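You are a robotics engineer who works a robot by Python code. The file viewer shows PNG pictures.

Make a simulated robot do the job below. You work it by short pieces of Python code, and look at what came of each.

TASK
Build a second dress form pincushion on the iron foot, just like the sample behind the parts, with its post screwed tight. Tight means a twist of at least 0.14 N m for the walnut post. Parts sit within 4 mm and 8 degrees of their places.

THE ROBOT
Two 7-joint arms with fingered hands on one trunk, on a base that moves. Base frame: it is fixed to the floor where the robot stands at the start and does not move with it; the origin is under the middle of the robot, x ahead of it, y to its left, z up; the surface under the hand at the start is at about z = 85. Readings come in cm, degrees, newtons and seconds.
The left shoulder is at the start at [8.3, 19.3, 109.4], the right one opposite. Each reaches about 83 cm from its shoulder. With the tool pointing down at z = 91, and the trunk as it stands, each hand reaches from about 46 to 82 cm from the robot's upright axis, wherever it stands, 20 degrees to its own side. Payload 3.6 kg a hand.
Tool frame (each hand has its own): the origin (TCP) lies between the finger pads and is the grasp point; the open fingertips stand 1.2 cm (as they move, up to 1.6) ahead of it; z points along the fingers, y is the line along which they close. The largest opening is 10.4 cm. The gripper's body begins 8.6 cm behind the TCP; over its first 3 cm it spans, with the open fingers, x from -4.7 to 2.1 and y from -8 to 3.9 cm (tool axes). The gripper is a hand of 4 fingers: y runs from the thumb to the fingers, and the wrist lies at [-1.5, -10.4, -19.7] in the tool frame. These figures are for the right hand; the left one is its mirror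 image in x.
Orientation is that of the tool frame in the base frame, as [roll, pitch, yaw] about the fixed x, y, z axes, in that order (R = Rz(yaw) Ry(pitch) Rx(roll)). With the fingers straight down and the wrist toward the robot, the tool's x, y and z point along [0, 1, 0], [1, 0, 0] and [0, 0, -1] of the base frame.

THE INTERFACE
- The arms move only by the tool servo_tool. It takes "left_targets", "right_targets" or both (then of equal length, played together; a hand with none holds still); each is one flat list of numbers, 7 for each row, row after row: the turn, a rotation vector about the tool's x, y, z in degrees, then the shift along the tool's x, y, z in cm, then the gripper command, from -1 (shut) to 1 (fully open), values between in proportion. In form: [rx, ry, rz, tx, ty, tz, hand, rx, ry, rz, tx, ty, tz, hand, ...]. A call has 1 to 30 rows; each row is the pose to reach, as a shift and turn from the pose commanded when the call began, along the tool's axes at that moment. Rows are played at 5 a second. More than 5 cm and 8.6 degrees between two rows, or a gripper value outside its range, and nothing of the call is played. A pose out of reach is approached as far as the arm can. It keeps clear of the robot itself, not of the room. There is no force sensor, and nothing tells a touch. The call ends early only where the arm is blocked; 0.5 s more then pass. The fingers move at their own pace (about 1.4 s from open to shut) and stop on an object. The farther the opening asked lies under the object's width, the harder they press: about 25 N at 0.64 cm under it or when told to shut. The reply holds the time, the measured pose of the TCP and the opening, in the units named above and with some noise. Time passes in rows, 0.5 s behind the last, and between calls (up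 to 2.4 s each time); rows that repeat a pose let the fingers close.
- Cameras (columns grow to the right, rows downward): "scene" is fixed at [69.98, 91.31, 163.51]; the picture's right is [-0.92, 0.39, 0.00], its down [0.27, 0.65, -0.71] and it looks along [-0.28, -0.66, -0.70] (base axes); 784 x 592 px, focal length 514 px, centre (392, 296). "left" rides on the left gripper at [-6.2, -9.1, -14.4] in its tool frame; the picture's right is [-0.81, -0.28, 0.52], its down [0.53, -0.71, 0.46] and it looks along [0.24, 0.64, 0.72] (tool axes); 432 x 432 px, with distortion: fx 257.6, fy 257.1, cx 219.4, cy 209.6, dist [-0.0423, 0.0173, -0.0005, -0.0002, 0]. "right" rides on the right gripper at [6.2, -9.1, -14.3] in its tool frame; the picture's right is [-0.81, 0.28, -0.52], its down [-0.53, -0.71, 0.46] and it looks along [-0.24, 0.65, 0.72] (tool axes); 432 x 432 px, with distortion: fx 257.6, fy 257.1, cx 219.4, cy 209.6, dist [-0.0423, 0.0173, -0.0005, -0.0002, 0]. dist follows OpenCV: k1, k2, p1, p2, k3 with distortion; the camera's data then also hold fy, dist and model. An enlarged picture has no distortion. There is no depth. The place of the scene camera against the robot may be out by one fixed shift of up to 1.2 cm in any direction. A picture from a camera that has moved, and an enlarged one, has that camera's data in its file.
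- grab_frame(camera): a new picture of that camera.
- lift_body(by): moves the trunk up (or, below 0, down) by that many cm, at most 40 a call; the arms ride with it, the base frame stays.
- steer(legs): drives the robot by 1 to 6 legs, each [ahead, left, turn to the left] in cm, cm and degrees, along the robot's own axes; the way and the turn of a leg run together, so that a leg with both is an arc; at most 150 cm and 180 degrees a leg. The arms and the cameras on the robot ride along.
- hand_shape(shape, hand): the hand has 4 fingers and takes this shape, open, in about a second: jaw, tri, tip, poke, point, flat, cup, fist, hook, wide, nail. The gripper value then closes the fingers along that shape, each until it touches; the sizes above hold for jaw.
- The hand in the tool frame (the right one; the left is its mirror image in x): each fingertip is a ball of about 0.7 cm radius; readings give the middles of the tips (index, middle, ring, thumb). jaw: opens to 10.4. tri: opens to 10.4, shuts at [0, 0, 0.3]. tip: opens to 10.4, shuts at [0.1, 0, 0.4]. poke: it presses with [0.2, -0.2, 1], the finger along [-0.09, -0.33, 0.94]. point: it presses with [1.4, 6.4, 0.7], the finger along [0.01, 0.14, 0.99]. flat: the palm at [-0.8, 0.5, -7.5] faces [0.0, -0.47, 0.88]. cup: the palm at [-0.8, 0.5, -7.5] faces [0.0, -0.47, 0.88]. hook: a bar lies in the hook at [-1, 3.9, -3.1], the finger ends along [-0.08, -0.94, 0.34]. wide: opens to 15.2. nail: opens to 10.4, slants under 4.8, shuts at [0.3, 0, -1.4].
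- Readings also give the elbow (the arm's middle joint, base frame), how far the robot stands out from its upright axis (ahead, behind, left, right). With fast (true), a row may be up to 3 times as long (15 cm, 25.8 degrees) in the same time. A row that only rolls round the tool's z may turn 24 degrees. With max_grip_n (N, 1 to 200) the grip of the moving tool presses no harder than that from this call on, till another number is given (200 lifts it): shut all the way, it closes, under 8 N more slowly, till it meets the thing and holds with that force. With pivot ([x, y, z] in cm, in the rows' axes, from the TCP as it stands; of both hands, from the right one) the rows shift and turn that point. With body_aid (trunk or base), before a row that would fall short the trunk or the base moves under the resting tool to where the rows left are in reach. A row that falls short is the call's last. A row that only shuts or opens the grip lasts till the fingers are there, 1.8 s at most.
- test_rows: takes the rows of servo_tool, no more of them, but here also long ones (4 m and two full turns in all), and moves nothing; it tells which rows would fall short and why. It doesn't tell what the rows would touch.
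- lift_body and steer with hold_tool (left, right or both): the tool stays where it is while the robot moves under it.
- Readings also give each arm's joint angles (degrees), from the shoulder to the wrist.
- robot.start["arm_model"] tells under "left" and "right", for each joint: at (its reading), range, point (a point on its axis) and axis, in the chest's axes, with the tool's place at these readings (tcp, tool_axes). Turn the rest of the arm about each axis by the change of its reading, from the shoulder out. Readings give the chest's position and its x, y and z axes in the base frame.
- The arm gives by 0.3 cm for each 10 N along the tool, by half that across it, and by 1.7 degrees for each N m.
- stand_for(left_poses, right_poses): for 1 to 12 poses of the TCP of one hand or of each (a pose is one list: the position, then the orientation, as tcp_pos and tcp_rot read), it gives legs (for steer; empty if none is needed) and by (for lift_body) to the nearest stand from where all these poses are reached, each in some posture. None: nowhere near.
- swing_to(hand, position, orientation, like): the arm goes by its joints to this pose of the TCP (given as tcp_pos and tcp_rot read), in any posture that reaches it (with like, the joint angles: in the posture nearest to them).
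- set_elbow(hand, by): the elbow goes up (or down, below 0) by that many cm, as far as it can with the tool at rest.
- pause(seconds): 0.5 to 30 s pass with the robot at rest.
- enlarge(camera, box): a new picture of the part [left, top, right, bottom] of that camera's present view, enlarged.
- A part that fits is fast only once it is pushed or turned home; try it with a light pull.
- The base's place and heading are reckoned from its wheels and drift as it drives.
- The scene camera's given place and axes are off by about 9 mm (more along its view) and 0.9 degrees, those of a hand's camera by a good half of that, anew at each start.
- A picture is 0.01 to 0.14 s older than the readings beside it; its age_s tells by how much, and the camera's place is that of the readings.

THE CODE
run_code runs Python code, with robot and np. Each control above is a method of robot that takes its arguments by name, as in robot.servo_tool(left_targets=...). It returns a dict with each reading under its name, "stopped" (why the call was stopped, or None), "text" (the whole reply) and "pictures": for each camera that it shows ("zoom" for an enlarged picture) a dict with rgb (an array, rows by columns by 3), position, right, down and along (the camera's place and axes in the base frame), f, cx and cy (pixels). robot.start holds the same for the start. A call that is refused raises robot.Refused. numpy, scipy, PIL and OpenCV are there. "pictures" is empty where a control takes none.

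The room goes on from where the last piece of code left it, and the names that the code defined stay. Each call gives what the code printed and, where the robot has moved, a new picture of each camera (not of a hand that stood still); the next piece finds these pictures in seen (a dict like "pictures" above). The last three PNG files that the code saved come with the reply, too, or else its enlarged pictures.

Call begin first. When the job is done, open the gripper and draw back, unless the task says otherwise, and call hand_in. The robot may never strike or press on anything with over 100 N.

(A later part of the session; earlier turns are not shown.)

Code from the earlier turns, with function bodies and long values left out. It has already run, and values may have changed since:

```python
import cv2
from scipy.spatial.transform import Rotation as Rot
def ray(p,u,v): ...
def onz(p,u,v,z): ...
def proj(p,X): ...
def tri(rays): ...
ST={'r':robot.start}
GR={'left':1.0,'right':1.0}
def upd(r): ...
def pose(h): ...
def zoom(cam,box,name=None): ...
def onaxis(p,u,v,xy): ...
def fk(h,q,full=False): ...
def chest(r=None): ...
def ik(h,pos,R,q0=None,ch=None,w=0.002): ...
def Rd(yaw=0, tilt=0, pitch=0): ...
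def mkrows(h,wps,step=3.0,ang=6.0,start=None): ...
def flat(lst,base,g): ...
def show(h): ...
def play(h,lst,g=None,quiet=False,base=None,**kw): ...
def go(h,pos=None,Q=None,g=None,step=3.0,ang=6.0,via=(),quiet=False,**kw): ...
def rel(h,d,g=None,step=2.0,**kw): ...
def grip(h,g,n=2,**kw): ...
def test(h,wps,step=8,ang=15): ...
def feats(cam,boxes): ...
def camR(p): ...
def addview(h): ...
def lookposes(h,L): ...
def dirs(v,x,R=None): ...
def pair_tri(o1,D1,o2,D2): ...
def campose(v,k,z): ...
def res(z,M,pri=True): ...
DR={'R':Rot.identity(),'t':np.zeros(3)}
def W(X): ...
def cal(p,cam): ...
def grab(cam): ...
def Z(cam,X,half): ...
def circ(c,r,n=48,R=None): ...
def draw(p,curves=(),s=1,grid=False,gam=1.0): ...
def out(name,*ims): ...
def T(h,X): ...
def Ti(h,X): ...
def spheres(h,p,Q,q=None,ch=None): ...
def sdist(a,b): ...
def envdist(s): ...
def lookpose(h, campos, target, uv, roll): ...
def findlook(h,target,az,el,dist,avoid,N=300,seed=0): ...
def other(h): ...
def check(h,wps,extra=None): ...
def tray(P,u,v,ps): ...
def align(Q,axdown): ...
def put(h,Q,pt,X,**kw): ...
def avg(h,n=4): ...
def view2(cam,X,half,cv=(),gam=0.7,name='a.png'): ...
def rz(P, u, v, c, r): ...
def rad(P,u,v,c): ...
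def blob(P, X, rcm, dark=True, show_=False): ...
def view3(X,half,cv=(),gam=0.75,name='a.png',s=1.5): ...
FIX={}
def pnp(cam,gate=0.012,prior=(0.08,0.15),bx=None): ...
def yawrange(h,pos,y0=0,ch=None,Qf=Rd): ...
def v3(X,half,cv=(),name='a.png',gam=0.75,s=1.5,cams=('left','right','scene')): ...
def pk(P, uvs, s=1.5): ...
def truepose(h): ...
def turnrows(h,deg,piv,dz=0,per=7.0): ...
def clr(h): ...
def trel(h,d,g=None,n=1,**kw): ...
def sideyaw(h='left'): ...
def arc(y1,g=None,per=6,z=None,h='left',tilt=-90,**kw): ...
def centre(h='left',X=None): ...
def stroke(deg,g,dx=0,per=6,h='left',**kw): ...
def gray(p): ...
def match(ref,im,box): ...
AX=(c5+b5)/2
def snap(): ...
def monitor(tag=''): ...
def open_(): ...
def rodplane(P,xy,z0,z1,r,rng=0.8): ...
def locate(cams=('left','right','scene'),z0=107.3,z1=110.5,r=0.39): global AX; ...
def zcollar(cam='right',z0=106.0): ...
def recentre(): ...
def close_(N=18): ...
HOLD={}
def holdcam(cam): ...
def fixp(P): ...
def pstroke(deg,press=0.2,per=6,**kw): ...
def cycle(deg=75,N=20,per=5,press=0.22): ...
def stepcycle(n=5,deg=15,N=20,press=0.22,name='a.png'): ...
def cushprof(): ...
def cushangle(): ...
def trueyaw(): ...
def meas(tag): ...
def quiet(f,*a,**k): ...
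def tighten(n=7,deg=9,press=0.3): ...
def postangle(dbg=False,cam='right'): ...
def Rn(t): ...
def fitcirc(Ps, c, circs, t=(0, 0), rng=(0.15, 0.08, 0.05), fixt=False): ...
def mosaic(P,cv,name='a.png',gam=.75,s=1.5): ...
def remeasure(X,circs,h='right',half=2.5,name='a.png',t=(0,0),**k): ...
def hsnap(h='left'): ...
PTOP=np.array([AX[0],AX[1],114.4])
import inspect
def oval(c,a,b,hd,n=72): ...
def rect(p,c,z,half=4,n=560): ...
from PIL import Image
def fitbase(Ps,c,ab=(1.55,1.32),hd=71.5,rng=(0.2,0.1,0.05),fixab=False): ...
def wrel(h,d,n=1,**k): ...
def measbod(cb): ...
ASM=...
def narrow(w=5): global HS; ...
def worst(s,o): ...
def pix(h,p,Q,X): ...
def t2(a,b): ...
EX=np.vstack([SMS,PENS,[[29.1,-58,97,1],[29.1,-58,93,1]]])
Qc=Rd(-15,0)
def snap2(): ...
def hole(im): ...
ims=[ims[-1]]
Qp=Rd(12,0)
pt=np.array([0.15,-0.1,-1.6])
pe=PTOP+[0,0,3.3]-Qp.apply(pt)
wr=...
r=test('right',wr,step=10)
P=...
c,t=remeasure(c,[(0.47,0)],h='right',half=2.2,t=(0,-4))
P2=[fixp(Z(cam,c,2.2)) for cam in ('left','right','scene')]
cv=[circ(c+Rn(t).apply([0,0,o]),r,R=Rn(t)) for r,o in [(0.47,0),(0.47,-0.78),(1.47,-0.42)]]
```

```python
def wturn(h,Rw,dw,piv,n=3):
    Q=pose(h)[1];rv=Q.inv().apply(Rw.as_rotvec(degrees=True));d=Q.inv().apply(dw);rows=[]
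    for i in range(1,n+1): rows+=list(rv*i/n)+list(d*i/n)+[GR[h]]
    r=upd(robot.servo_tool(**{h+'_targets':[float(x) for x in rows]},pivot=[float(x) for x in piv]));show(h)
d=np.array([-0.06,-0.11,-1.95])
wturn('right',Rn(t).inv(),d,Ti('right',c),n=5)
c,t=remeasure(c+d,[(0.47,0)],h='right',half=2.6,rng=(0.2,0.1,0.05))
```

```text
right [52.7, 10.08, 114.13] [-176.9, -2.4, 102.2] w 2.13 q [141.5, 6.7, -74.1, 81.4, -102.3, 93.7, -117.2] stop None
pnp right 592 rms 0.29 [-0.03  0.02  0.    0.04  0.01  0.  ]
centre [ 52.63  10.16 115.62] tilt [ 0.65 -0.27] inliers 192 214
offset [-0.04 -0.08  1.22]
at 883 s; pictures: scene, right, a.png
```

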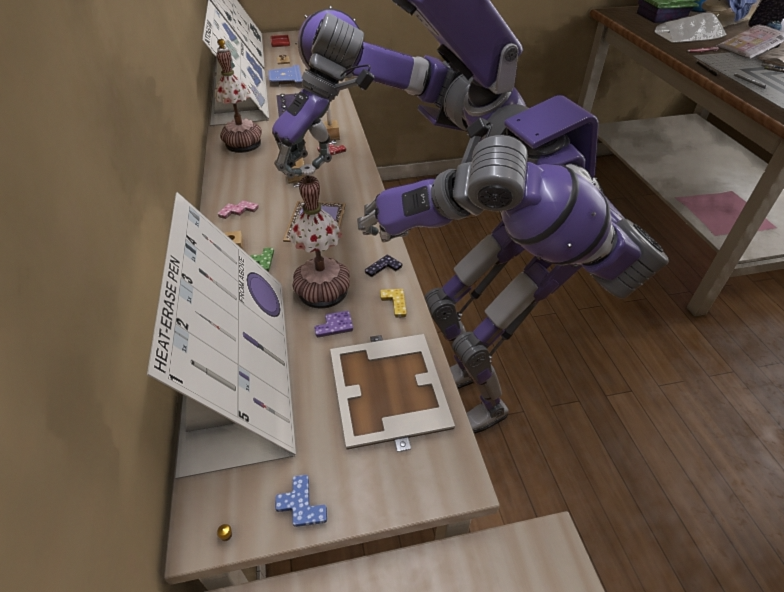

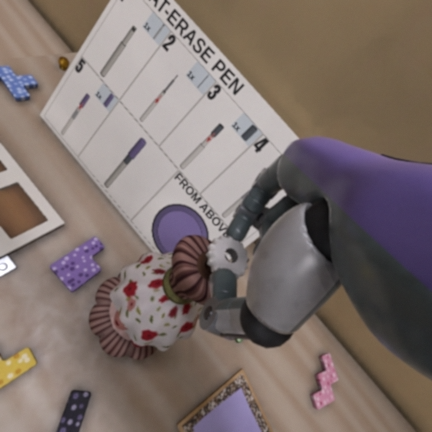

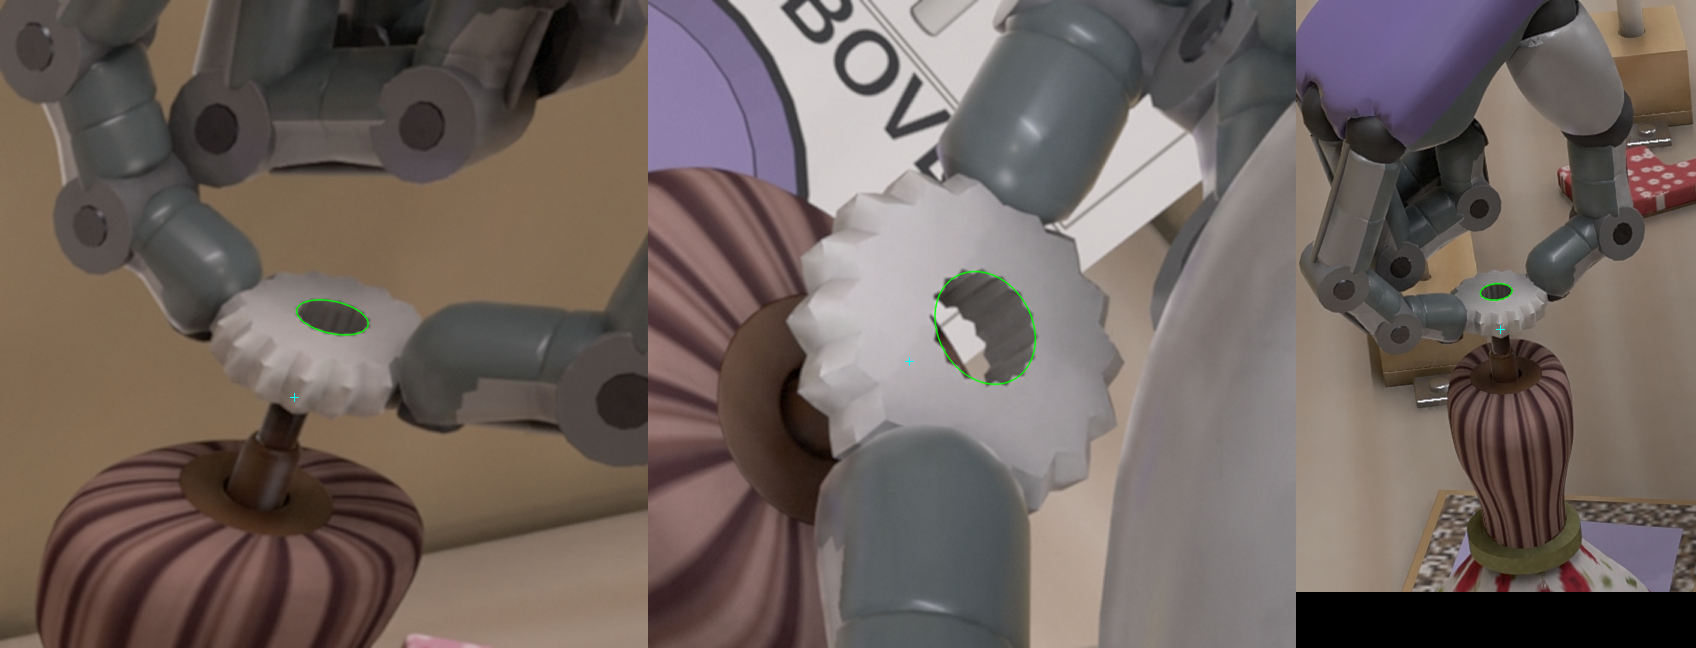

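```python
d=np.array([0.04,0.09,-1.0]);wrel('right',d*[1,1,0.2],n=2);wrel('right',d*[0,0,0.8],n=4)
c,t=remeasure(c+d,[(0.47,0)],h='right',half=2.6,rng=(0.2,0.1,0.05),name='a.png')
e=(PTOP-c)*[1,1,0]
if np.linalg.norm(e)<0.15:
    d=e+[0,0,113.85-c[2]];wrel('right',e,n=1);wrel('right',d*[0,0,1],n=5)
    c,t=remeasure(c+d,[(0.47,0)],h='right',half=2.6,rng=(0.2,0.1,0.05),name='b.png')
```

```text
right [52.71, 10.23, 113.89] [-176.9, -2.2, 102.1] w 2.13 q [141.4, 6.6, -74.2, 81.4, -102.5, 93.5, -117.0] stop None
right [52.68, 10.13, 113.12] [-176.9, -2.2, 102.1] w 2.13 q [140.6, 6.9, -74.7, 82.4, -103.1, 93.0, -116.5] stop None
pnp right 587 rms 0.30 [-0.09 -0.08 -0.03  0.04  0.09  0.03]
centre [ 52.77  10.29 114.61] tilt [0.97 0.09] inliers 202 216
offset [0.09 0.05 0.21]
right [52.73, 10.06, 113.2] [-176.9, -2.2, 102.1] w 2.14 q [140.6, 7.1, -74.7, 82.8, -103.0, 93.1, -116.3] stop None
right [52.77, 10.18, 112.43] [-176.9, -2.2, 102.1] w 2.14 q [139.9, 7.3, -75.1, 83.6, -103.5, 92.6, -115.7] stop None
pnp right 584 rms 0.32 [ 0.   -0.05 -0.02  0.1   0.08 -0.06]
centre [ 52.67  10.34 113.88] tilt [-0.55  2.51] inliers 157 182
offset [-0.01  0.09 -0.52]
at 888 s; pictures: scene, right, a.png, b.png
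```

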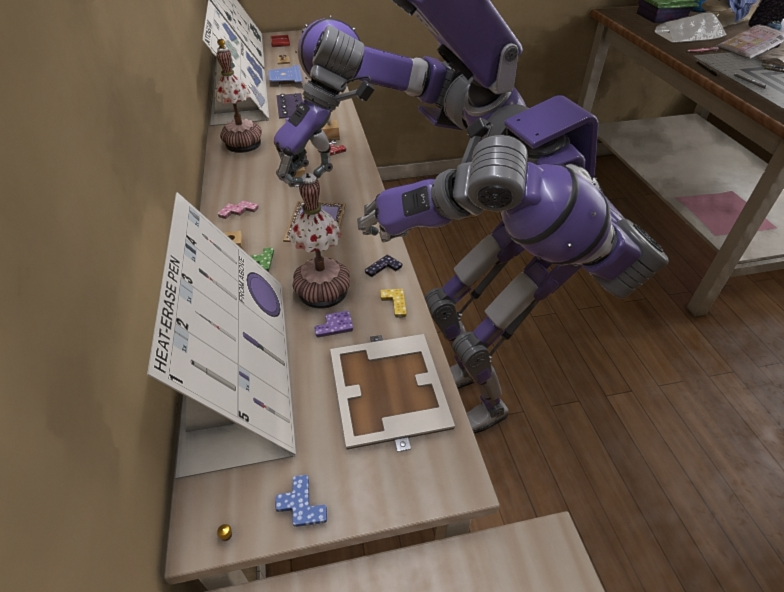

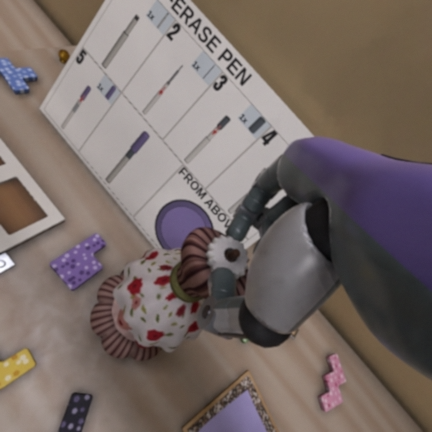

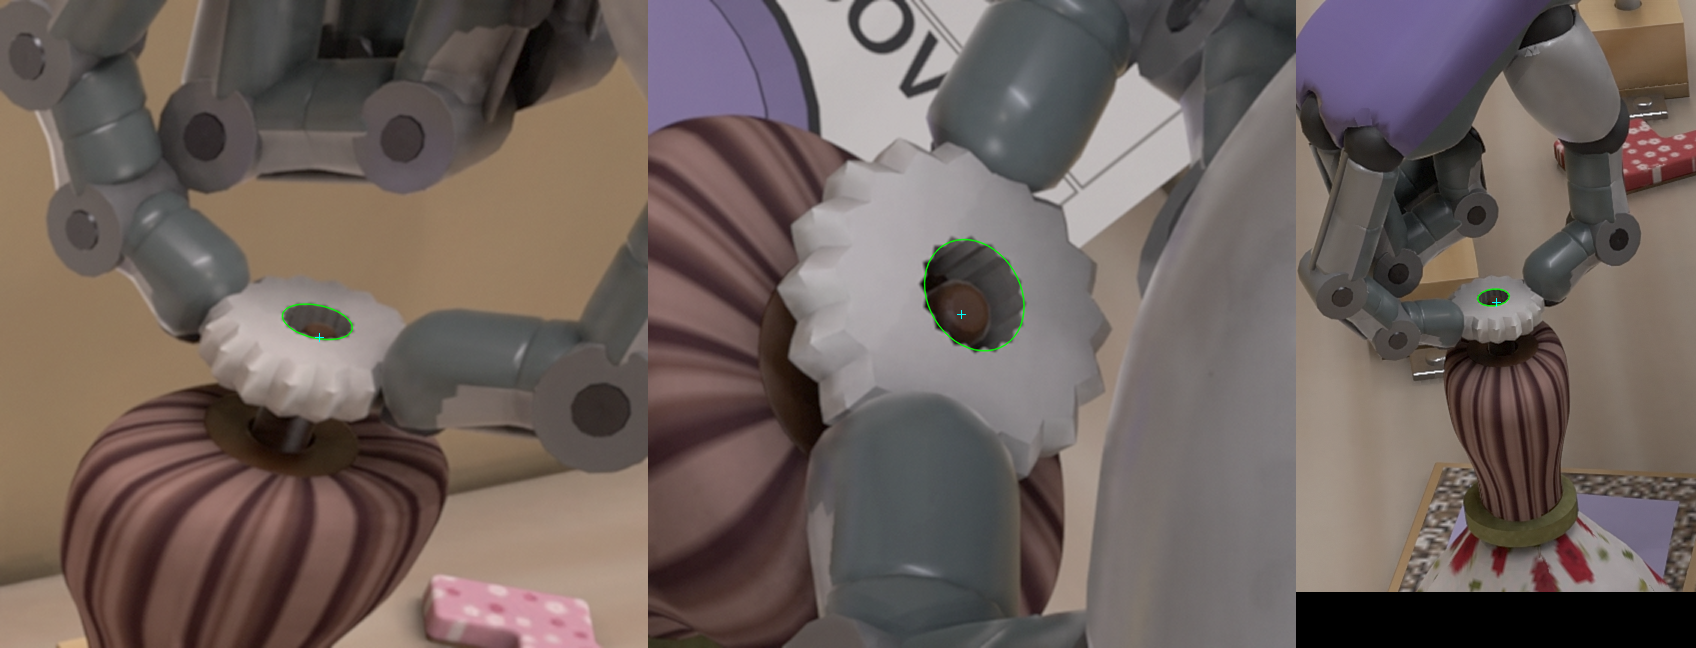

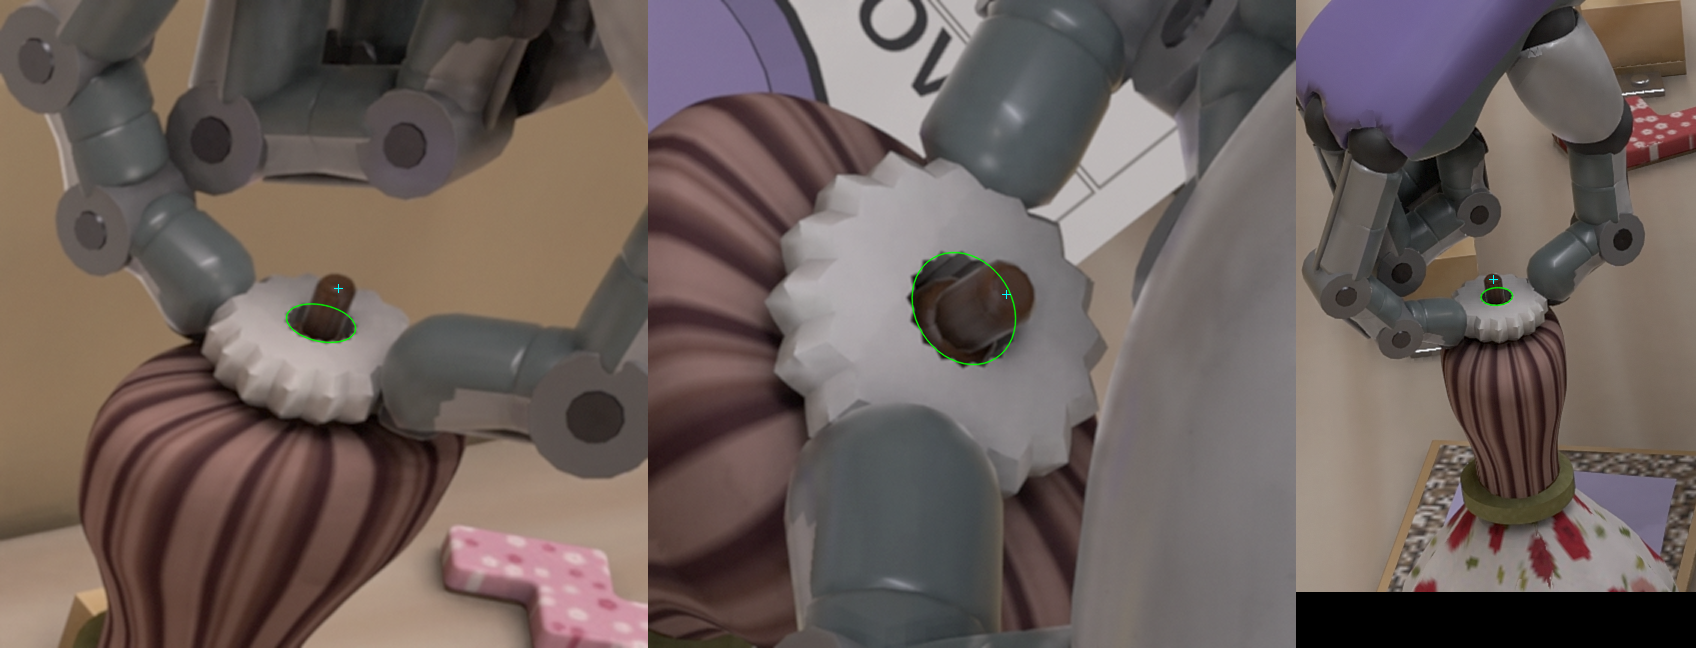

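```python
wrel('right',[0,-0.07,-0.1],n=2)
grip('right',-0.25,3)
Pq=v3(PTOP-[0,0,0.7],3,name='b.png')
wrel('right',[0,0,1.2],n=3);wrel('right',[0,0,3.5],n=3)
c,t=remeasure([AX[0],AX[1],113.67],[(0.47,0)],h='right',half=2.6,rng=(0.2,0.1,0.05),name='a.png')
```

```text
right [52.65, 10.07, 112.25] [-176.9, -2.2, 102.1] w 2.14 q [139.8, 7.5, -75.2, 84.1, -103.6, 92.6, -115.5] stop None
w 3.85 [[0.06, 2.71, -1.4], [-0.89, -0.38, -4.72], [-2.52, -0.65, -5.56], [0.16, -2.77, -1.47]] None
right [52.74, 10.06, 113.4] [-177.0, -2.3, 102.2] w 3.85 q [140.9, 7.1, -74.5, 82.4, -102.8, 93.2, -116.5] stop None
right [52.73, 9.95, 117.07] [-177.0, -2.2, 102.2] w 3.85 q [144.4, 5.4, -72.7, 77.0, -100.6, 95.3, -120.0] stop None
pnp right 654 rms 0.30 [ 0.04 -0.13  0.03  0.03  0.07 -0.03]
centre [ 52.63  10.21 113.64] tilt [-0.39 -0.92] inliers 161 181
offset [-0.05 -0.04 -0.76]
at 893 s; pictures: scene, right, b.png, a.png
```

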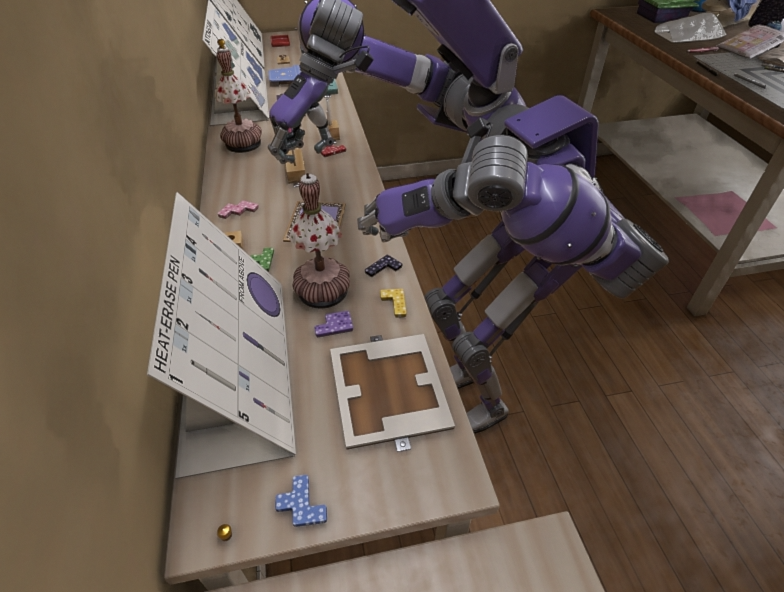

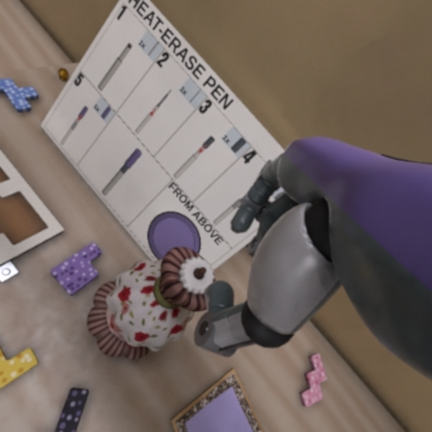

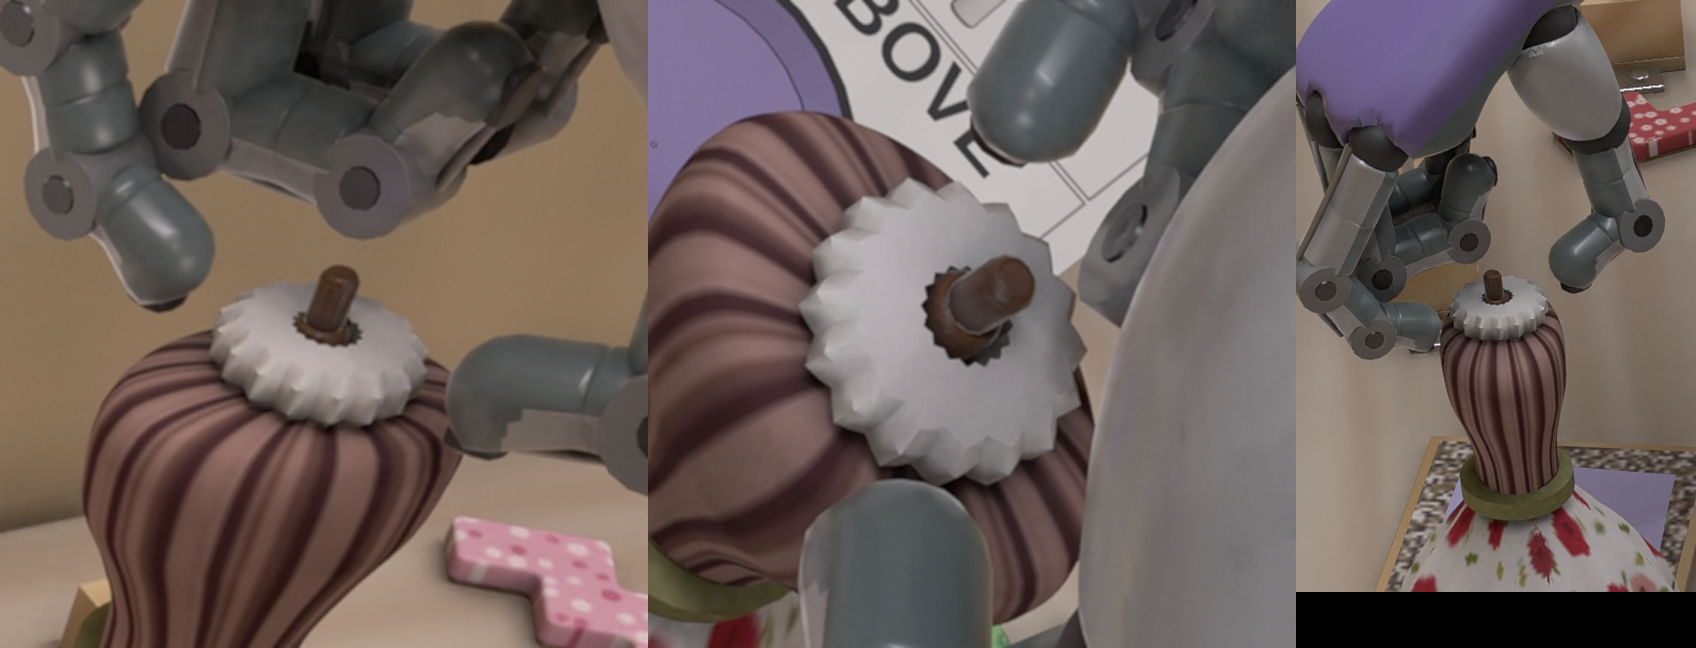

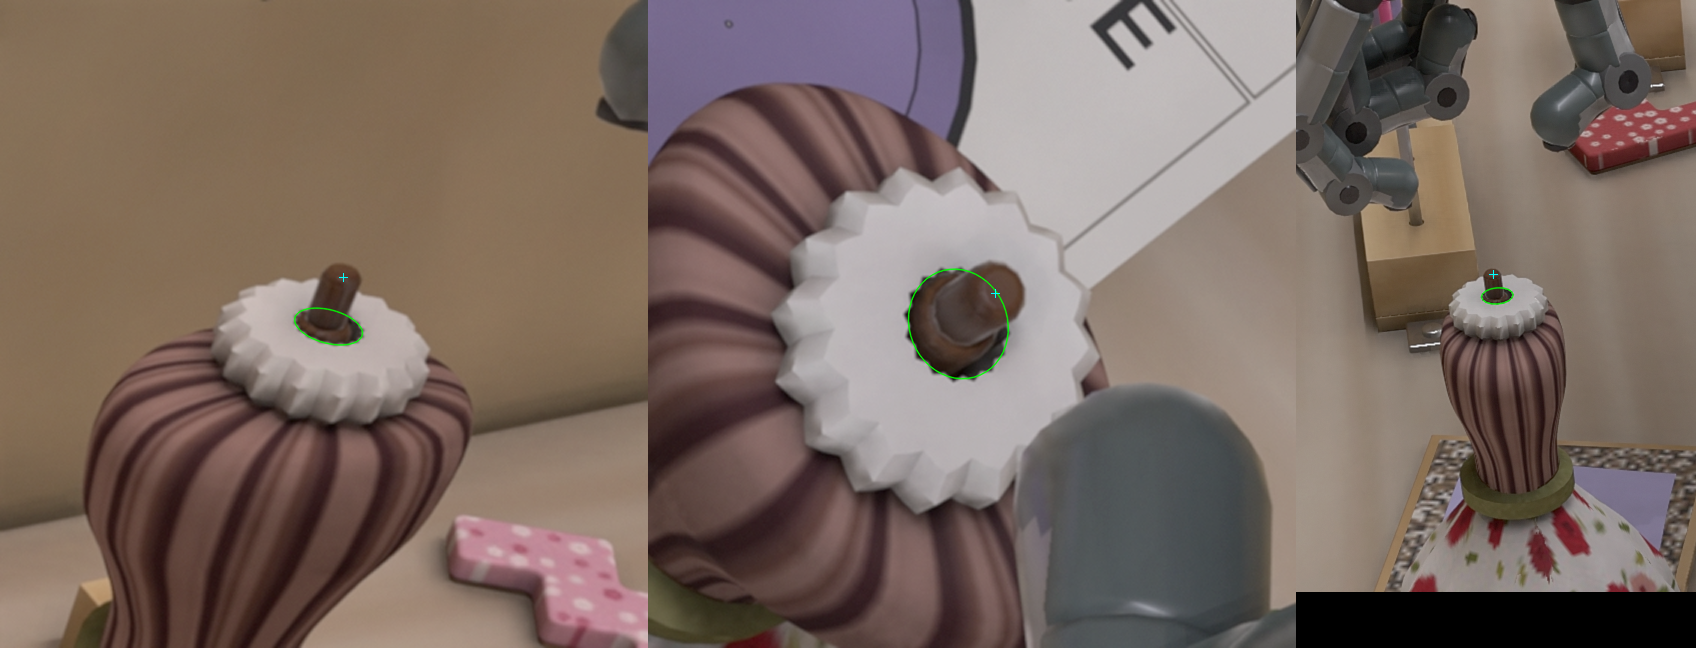

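```python
narrow(6)
wr=[(np.array([51,0,119.]),Rd(18,10)),(np.array([45,-14,117.]),Rd(35,35))]
check('right',wr,ASM);r=test('right',wr)
go('right',wr[-1][0],wr[-1][1],via=wr[:-1])
upd(robot.pause(seconds=0.5))
KN=np.array([81.25,54.85,87.36])
def e6(p,Q): return [float(x) for x in np.r_[p,Q.as_euler('xyz',degrees=True)]]
print(robot.stand_for(left_poses=[e6(KN+[0,0,-0.3],Rd(-10)),e6(KN+[-3,2,15],Rd(-10))])['text'])
g=grab('right');Pk=fixp(Z('right',[60,85,92],38))
out('a.png',draw(Pk,[KN],s=2,gam=0.7));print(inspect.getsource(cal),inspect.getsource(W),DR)
```

```text
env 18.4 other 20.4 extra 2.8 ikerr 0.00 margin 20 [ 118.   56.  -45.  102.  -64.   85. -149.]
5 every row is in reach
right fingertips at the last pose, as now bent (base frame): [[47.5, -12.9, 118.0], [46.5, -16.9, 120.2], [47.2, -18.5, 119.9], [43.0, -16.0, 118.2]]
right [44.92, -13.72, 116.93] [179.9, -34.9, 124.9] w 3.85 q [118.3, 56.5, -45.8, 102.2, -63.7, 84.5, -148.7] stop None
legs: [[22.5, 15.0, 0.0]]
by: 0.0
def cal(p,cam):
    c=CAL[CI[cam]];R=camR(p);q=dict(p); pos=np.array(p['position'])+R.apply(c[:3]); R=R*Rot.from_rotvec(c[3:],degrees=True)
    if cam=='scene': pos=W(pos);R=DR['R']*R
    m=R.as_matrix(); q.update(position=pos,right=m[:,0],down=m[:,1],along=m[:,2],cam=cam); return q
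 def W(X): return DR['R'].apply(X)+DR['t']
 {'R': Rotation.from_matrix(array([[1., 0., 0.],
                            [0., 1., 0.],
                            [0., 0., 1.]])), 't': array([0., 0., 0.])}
at 896 s; pictures: scene, right, a.png
```

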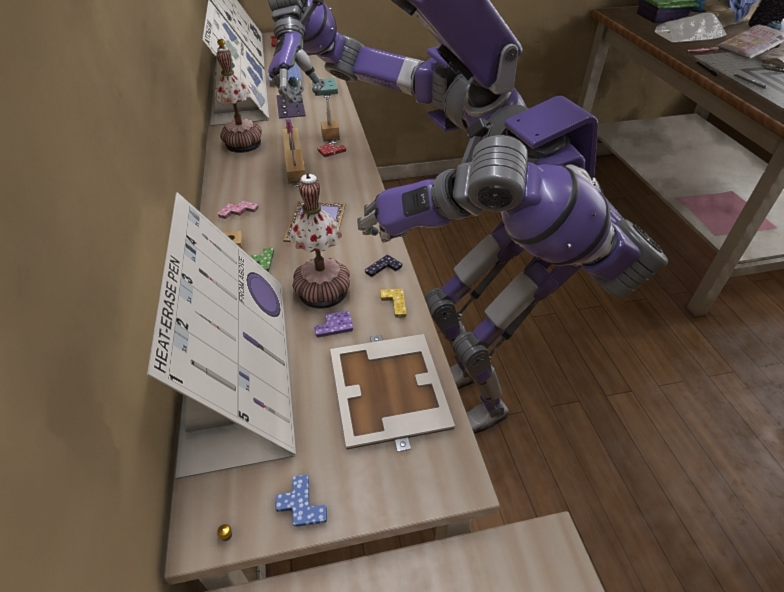

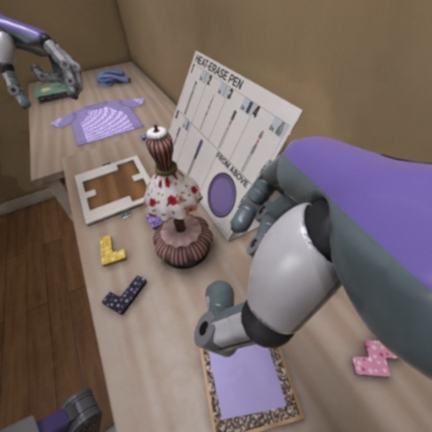

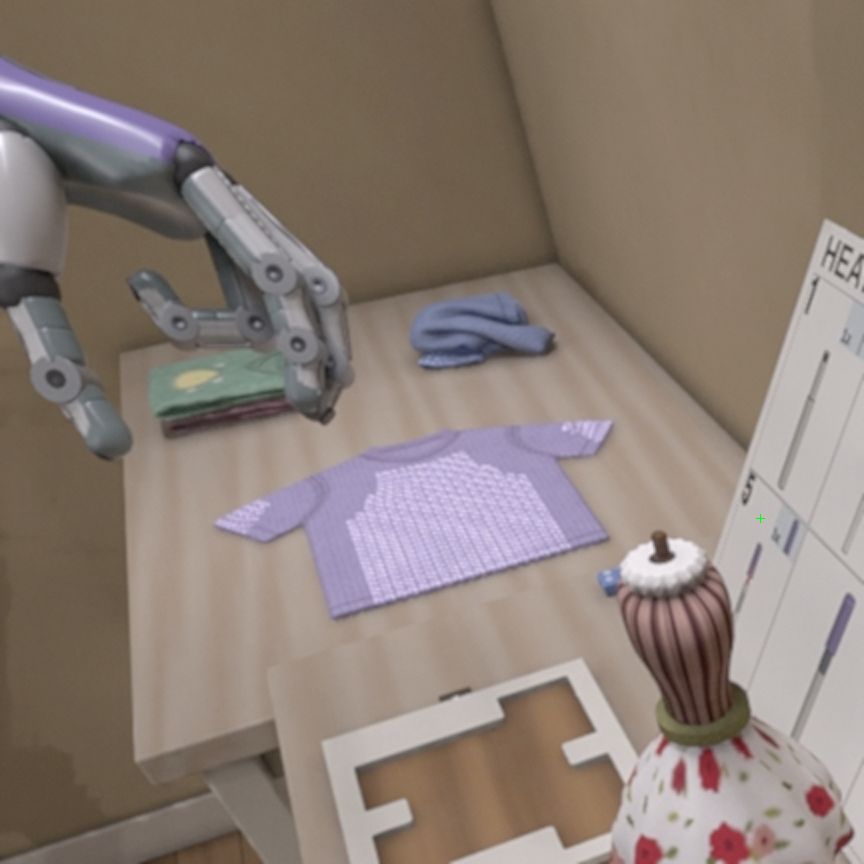

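```python
c0,C0=chest();print(c0)
for sh in ([6,32,0],[6.5,36,0],[7.5,40,0]):
  for yaw,tilt in ((-25,0),(-11,0),(5,0),(-11,-8)):
    ch=(c0+np.array(sh),C0);Q=Rd(yaw,tilt);p=KN+[0,0,-0.25];q,e=ik('left',p,Q,ch=ch);s=spheres('left',p,Q,q,ch)
    print(sh,yaw,tilt,q.round(),round(e,2),'env %.1f'%envdist(s[4:]),'cam %.1f'%envdist(s[14:15]),s[-1,:3].round())
RP=(np.array([29,-33,114.]),Rd(10,15))
wr=[(np.array([37,-25,117.]),Rd(22,25)),RP]
check('right',wr,np.vstack([ASM,EX]));r=test('right',wr)
```

```text
[  6.28  -0.1  113.02]
[6, 32, 0] -25 0 [111.  23. -68.  31.  84. -56. -23.] 0.01 env 0.9 cam 7.3 [ 43.  61. 108.]
[6, 32, 0] -11 0 [110.  27. -72.  43.  71. -54.   4.] 0.0 env 1.1 cam 4.9 [ 43.  63. 107.]
[6, 32, 0] 5 0 [110.  27. -74.  48.  58. -58.  30.] 0.0 env 1.2 cam 2.2 [ 43.  63. 107.]
[6, 32, 0] -11 -8 [110.  26. -68.  36.  81. -54.  -4.] 0.0 env 1.1 cam 6.5 [ 43.  62. 107.]
[6.5, 36, 0] -25 0 [110.  23. -70.  40.  79. -55. -13.] 0.0 env 0.9 cam 7.3 [ 44.  65. 107.]
[6.5, 36, 0] -11 0 [110.  25. -73.  48.  66. -55.  12.] 0.0 env 1.1 cam 4.9 [ 43.  66. 107.]
[6.5, 36, 0] 5 0 [110.  24. -75.  52.  54. -60.  36.] 0.0 env 1.2 cam 2.2 [ 44.  66. 107.]
[6.5, 36, 0] -11 -8 [109.  26. -69.  44.  76. -54.   6.] 0.0 env 1.1 cam 6.5 [ 43.  66. 106.]
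[7.5, 40, 0] -25 0 [109.  23. -71.  48.  74. -56.  -3.] 0.0 env 0.9 cam 7.3 [ 45.  69. 106.]
[7.5, 40, 0] -11 0 [109.  24. -73.  54.  62. -57.  20.] 0.0 env 1.1 cam 4.9 [ 45.  69. 106.]
[7.5, 40, 0] 5 0 [109.  22. -75.  57.  51. -64.  43.] 0.0 env 1.2 cam 2.2 [ 45.  68. 106.]
[7.5, 40, 0] -11 -8 [108.  25. -70.  51.  70. -55.  16.] 0.0 env 1.1 cam 6.5 [ 44.  70. 106.]
env 20.8 other 41.3 extra 13.7 ikerr 0.00 margin 15 [ 123.  109.  -43.  126.  -56.   88. -157.]
4 every row is in reach
right fingertips at the last pose, as now bent (base frame): [[31.6, -32.9, 115.3], [28.9, -35.2, 118.3], [28.9, -37.0, 118.6], [26.2, -33.8, 115.5]]
at 896 s; pictures: scene
```

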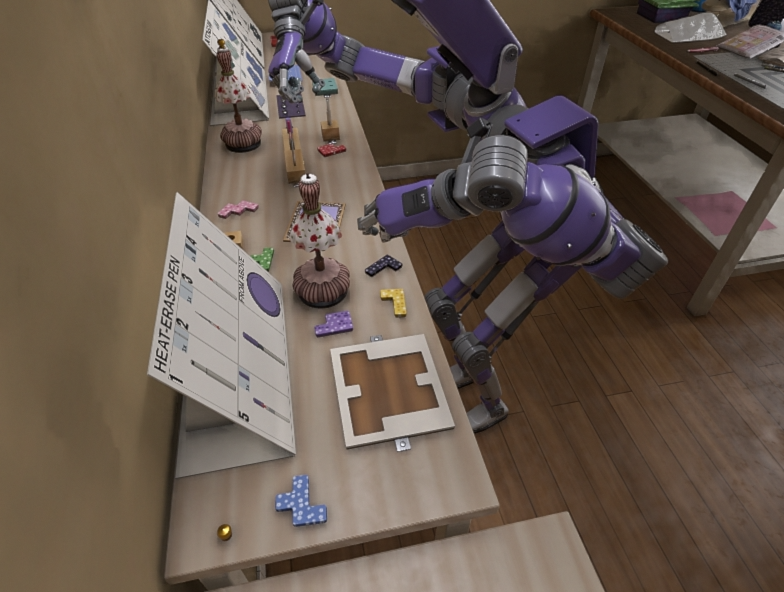

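```python
HOLD.clear()
go('right',RP[0],RP[1],via=wr[:-1])
r=upd(robot.steer(legs=[[7.0,40.0,0]]));print(r['text'])
```

```text
right [28.98, -33.19, 114.05] [-179.7, -15.2, 100.1] w 3.85 q [121.3, 110.5, -43.0, 126.1, -55.9, 87.0, -158.0] stop None
time: 901.7
left_tcp_pos: [51.02, 71.18, 114.97]
left_tcp_rot: [179.9, 34.6, 75.0]
left_gripper_width: 5.8
left_shape: tri
left_fingertips: [[-0.9, 3.68, 0.39], [0.92, 3.69, 0.42], [2.45, -0.67, -5.47], [-0.03, -3.77, 0.3]]
left_joint angles: [106.4, 82.0, -38.3, 99.1, 119.5, -83.8, 22.0]
left_elbow: [21.39, 90.1, 112.84]
right_tcp_pos: [35.76, 7.21, 114.06]
right_tcp_rot: [-179.6, -15.2, 99.9]
right_gripper_width: 3.85
right_shape: nail
right_fingertips: [[0.06, 2.71, -1.4], [-0.92, -0.42, -4.75], [-2.48, -0.7, -5.55], [0.16, -2.77, -1.47]]
right_joint angles: [121.2, 110.4, -42.9, 126.1, -55.9, 87.1, -157.8]
right_elbow: [5.55, -9.13, 114.54]
trunk travel left (down, up): [-35.6, 18.0]
robot x, y, heading: [6.76, 40.12, -0.4]
stands out: [51.5, 27.2, 58.2, 56.2]
chest position: [13.1, 40.34, 113.32]
chest axes: [[0.8547, -0.0026, -0.5191], [0.0029, 1.0, -0.0002], [0.5191, -0.0013, 0.8547]]
at 902 s; pictures: scene, right, left
```

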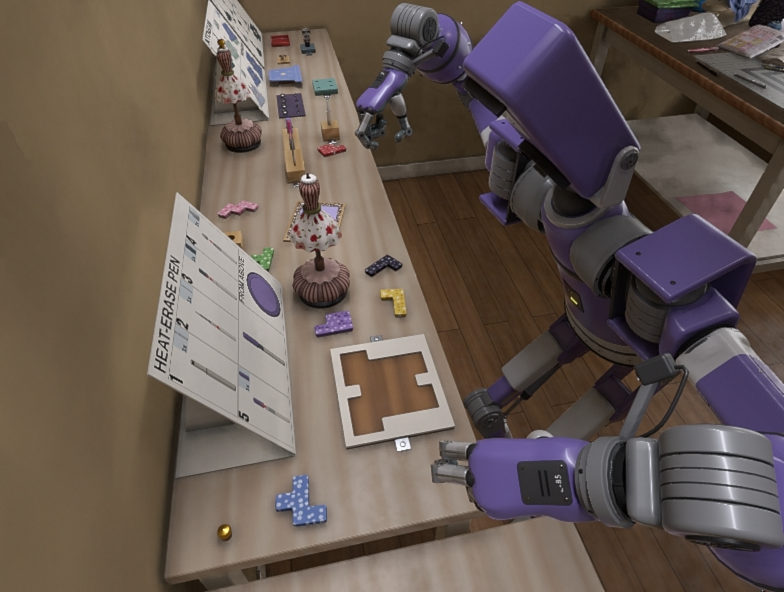

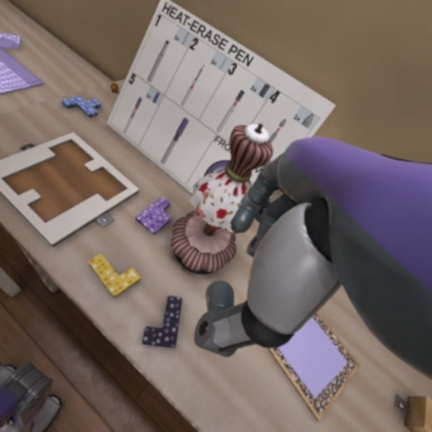

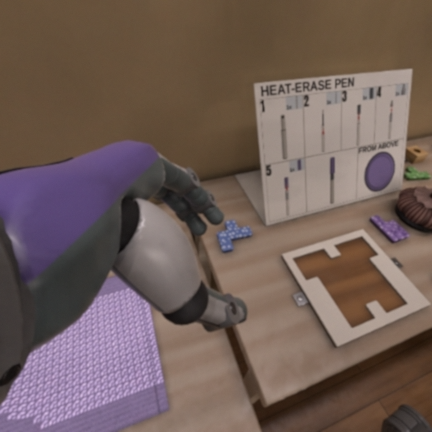

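```python
def reloc(cams=('left','right')):
    upd(robot.pause(seconds=0.6));HOLD.clear();S=[]
    for cam in cams:
        o=pnp(cam,gate=0.05,prior=(3,3))
        if o is not None: S.append(o)
    yaw=np.mean([w[5] for p,w in S]);Rz=Rot.from_euler('z',-yaw,degrees=True)
    ts=np.array([p-Rz.apply(p+w[:3]) for p,w in S]);print('yaw',yaw,'t',ts);t=ts.mean(0);t[2]=0
    DR['t']=Rz.apply(DR['t'])+t;DR['R']=Rz*DR['R'];FIX.clear()
    for cam in cams: pnp(cam)
    print(DR['R'].as_rotvec(degrees=True),DR['t'])
reloc()
print(W(KN),W(PTOP))
```

```text
pnp left 204 rms 0.40 [-0.2  -0.56  0.09  0.03  0.01  0.07]
pnp right 542 rms 0.31 [-0.07 -0.5  -0.14  0.01 -0.01  0.06]
yaw 0.0674907390832379 t [[ 0.12  0.61 -0.09]
 [ 0.06  0.54  0.14]]
pnp left 205 rms 0.40 [-0.02 -0.03  0.07  0.02  0.   -0.  ]
pnp right 524 rms 0.30 [ 0.03  0.04 -0.14  0.01 -0.01 -0.01]
[ 0.    0.   -0.07] [0.09 0.57 0.  ]
[81.4  55.33 87.36] [ 52.77  10.75 114.4 ]
at 902 s; pictures: scene, 3454_zoom.png, 3455_zoom.png, 3456_zoom.png
```

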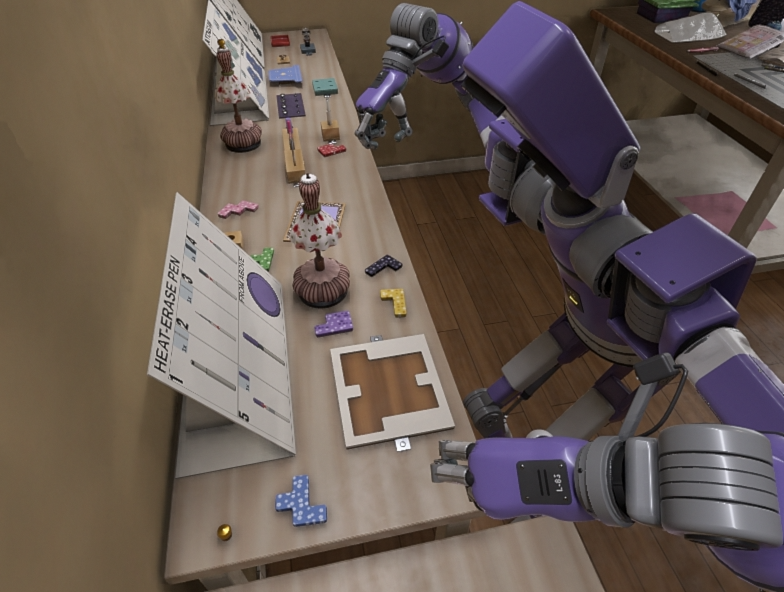

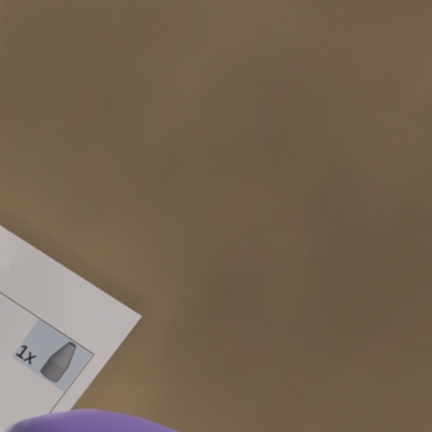

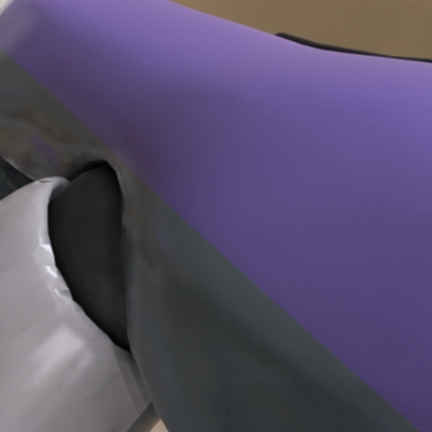

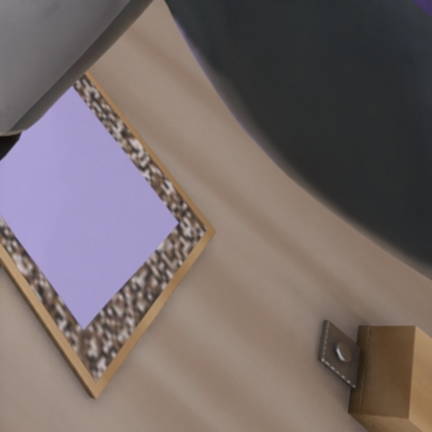

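```python
narrow(4.2);K=W(KN);Qk=Rd(-20)
wl=[(np.array([66,63,107.]),Rd(-18,-15)),(np.array([78,57.5,98.]),Qk),(K+[-0.3,0.2,4.5],Qk)]
check('left',wl+[(K+[0,0,-0.25],Qk)]);r=test('left',wl+[(K+[0,0,-0.25],Qk)])
if 'every row' in r['text']:
    go('left',wl[1][0],Qk,g=-0.2,via=wl[:1],step=2.5);go('left',wl[2][0],Qk,step=1.5)
    upd(robot.pause(seconds=0.6))
    P=v3(K-[0,0,1],2.5,cv=[K])
```

```text
env -0.5 other 50.2 extra 99.0 ikerr 0.00 margin 31 [107.  21. -66.  46.  66. -57.   2.]
7 every row is in reach
left fingertips at the last pose, as now bent (base frame): [[84.6, 53.3, 86.8], [85.2, 55.0, 86.8], [81.6, 58.0, 92.7], [77.9, 56.7, 86.9]]
left [77.97, 57.65, 98.1] [-179.9, 0.3, 69.9] w 4.22 q [113.7, 30.1, -61.3, 61.9, 67.4, -71.7, 7.2] stop None
left [81.14, 55.45, 91.8] [-179.9, -0.1, 69.9] w 4.22 q [110.5, 22.1, -63.6, 48.4, 65.9, -62.6, 2.4] stop None
at 908 s; pictures: scene, left, a.png
```

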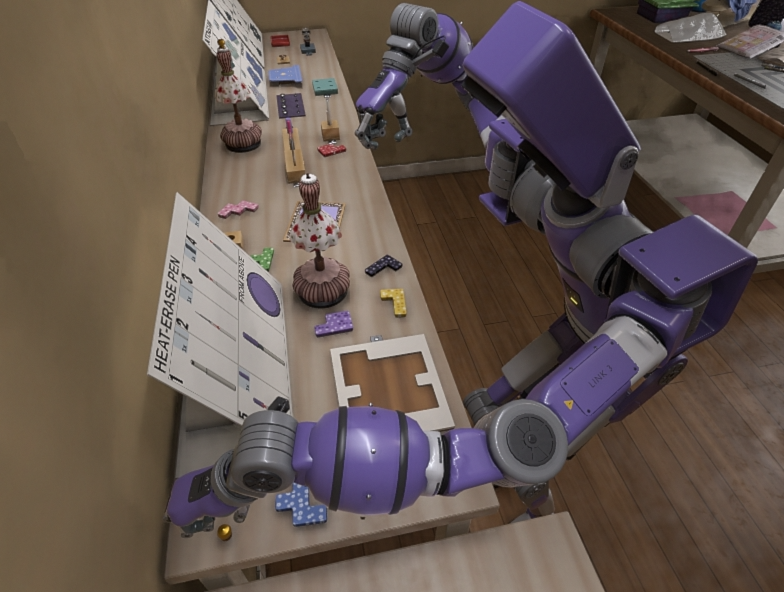

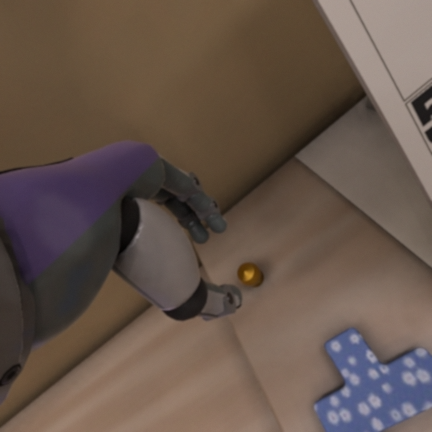

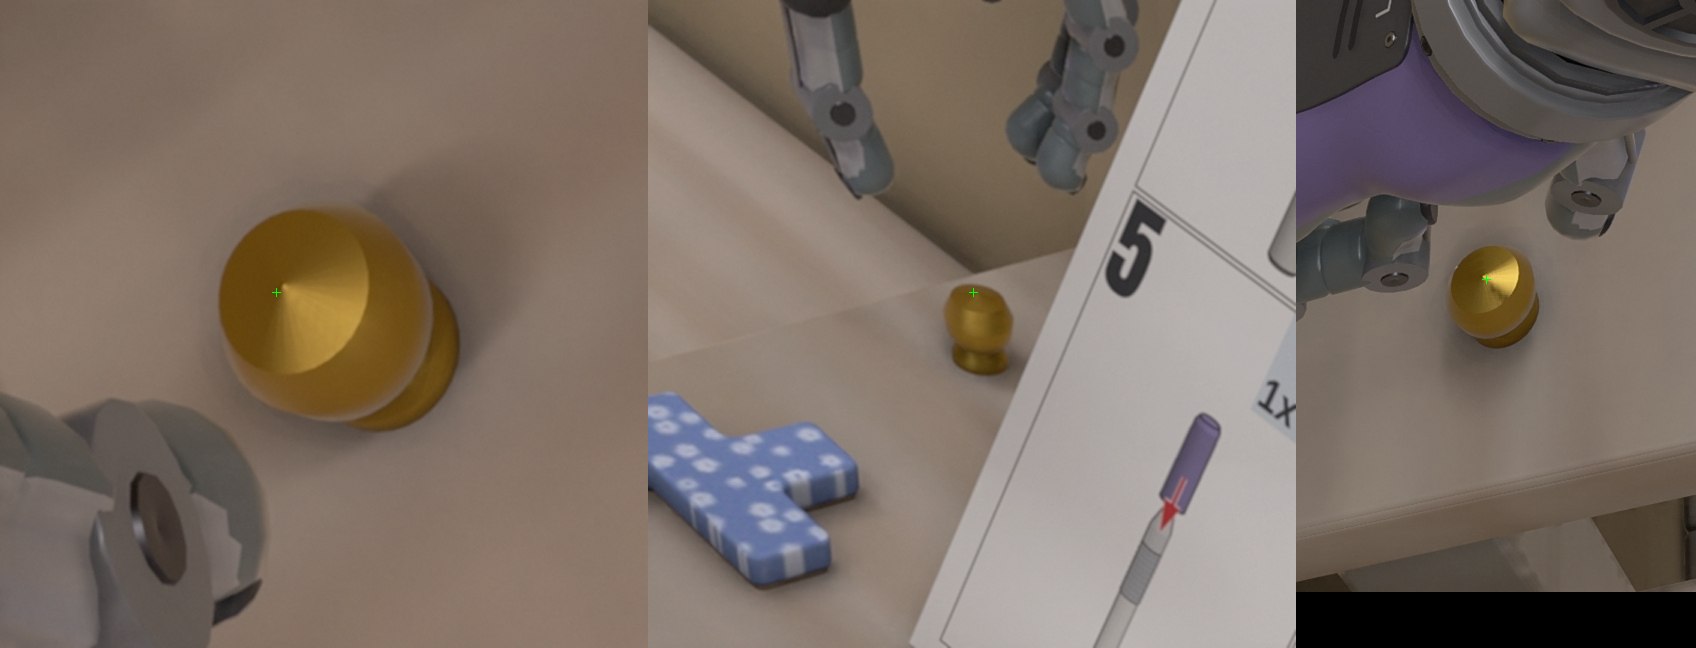

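```python
ap=pk(P,[(286,287),(975,289),(1485,277)])
o=onz(P[0],286/1.5,287/1.5,ap[2]);print(o)
Pr=fixp(zoom('right',[109,82,121,94]) if False else Z('right',K-[0,0,1],0.8))
KP=[(0.0,2.2),(0.72,2.0),(1.0,1.35),(0.6,0.45),(0.8,0.1)]
def kcv(b,R=None):
    R=R or Rot.identity();return [circ(b+R.apply([0,0,h]),r,R=R) for r,h in KP[1:]]
b=np.r_[ap[:2],85.2]
ims=[]
for p,half in zip(P,(150,50,70)):
    uv=proj(p,b[None]+[0,0,1.1])[0];s=420/(2*half/ (1.5 if p['cam']!='scene' else 1))
    im=np.array(draw(p,[],gam=0.7));M=np.array([[s,0,210-s*(uv[0]-0.5)],[0,s,210-s*(uv[1]-0.5)]]);a=cv2.warpAffine(im,M,(420,420),flags=cv2.INTER_CUBIC);a2=a.copy()
    for cc in kcv(b):
        q=(proj(p,cc)-uv)*s+210;cv2.polylines(a2,[q.round().astype(np.int32)],True,(0,255,255),1)
    ims.append(np.vstack([a,a2]))
Image.fromarray(np.hstack(ims)).save('a.png')
```

```text
[81.39 55.25 87.46] [0.08 0.06 0.04]
[81.31 55.21 87.46]
at 908 s; pictures: a.png
```

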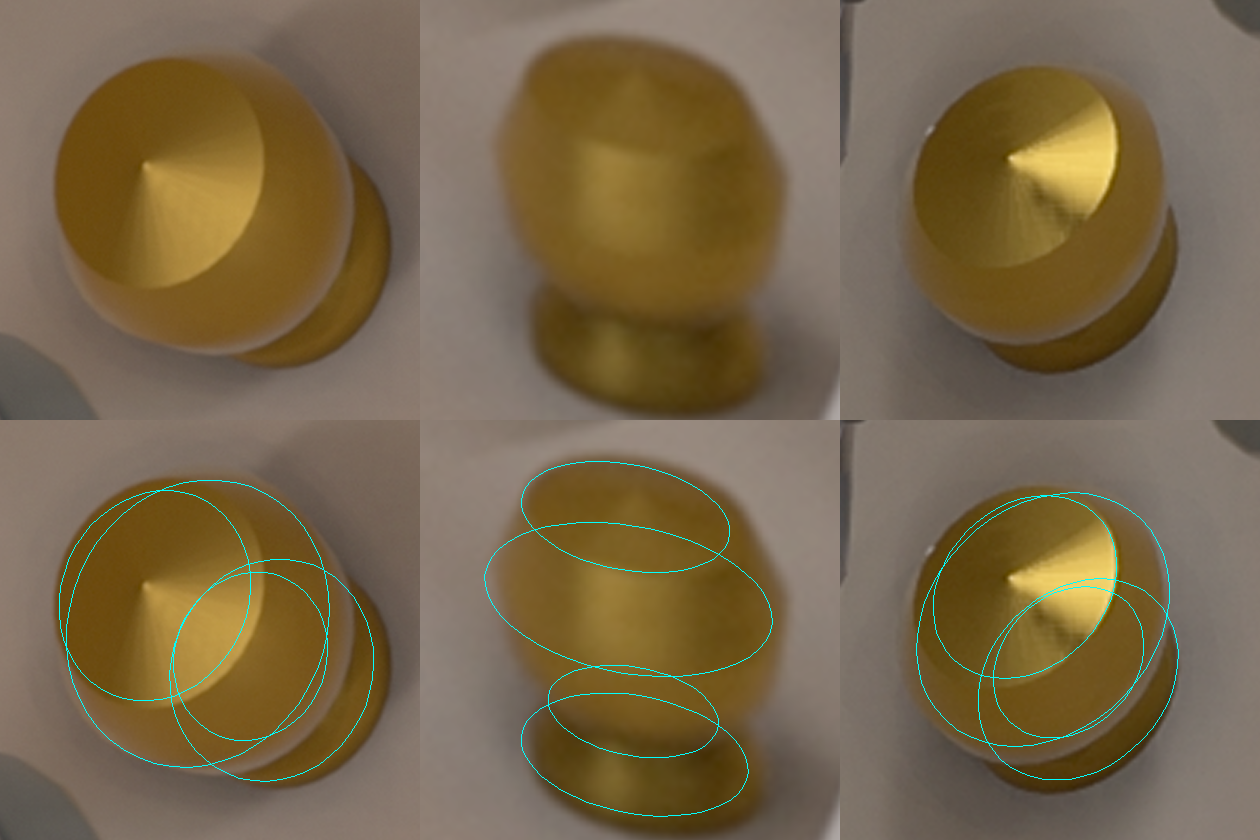

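```python
Kc=np.array([81.35,55.19,87.42])
go('left',[Kc[0],Kc[1],89.0],Qk,g=-0.3,step=1.0)
upd(robot.pause(seconds=0.5))
go('left',[Kc[0],Kc[1],86.95],Qk,step=0.6)
upd(robot.pause(seconds=0.5));print(pose('left')[0],ST['r']['left_fingertips'])
P=v3(Kc-[0,0,1],2.5,cv=[Kc])
```

```text
left [81.38, 55.11, 89.05] [179.7, -0.2, 70.5] w 3.7 q [107.7, 21.4, -63.7, 47.7, 64.4, -59.3, 2.9] stop None
left [81.28, 55.24, 86.97] [-180.0, 0.5, 69.9] w 3.7 q [106.0, 20.7, -63.2, 45.7, 64.9, -57.7, 0.8] stop None
[81.29 55.27 86.99] [[-0.93, 2.63, 0.41], [0.87, 2.46, 0.47], [2.45, -0.67, -5.47], [0.01, -2.7, 0.29]]
at 911 s; pictures: scene, left, a.png
```

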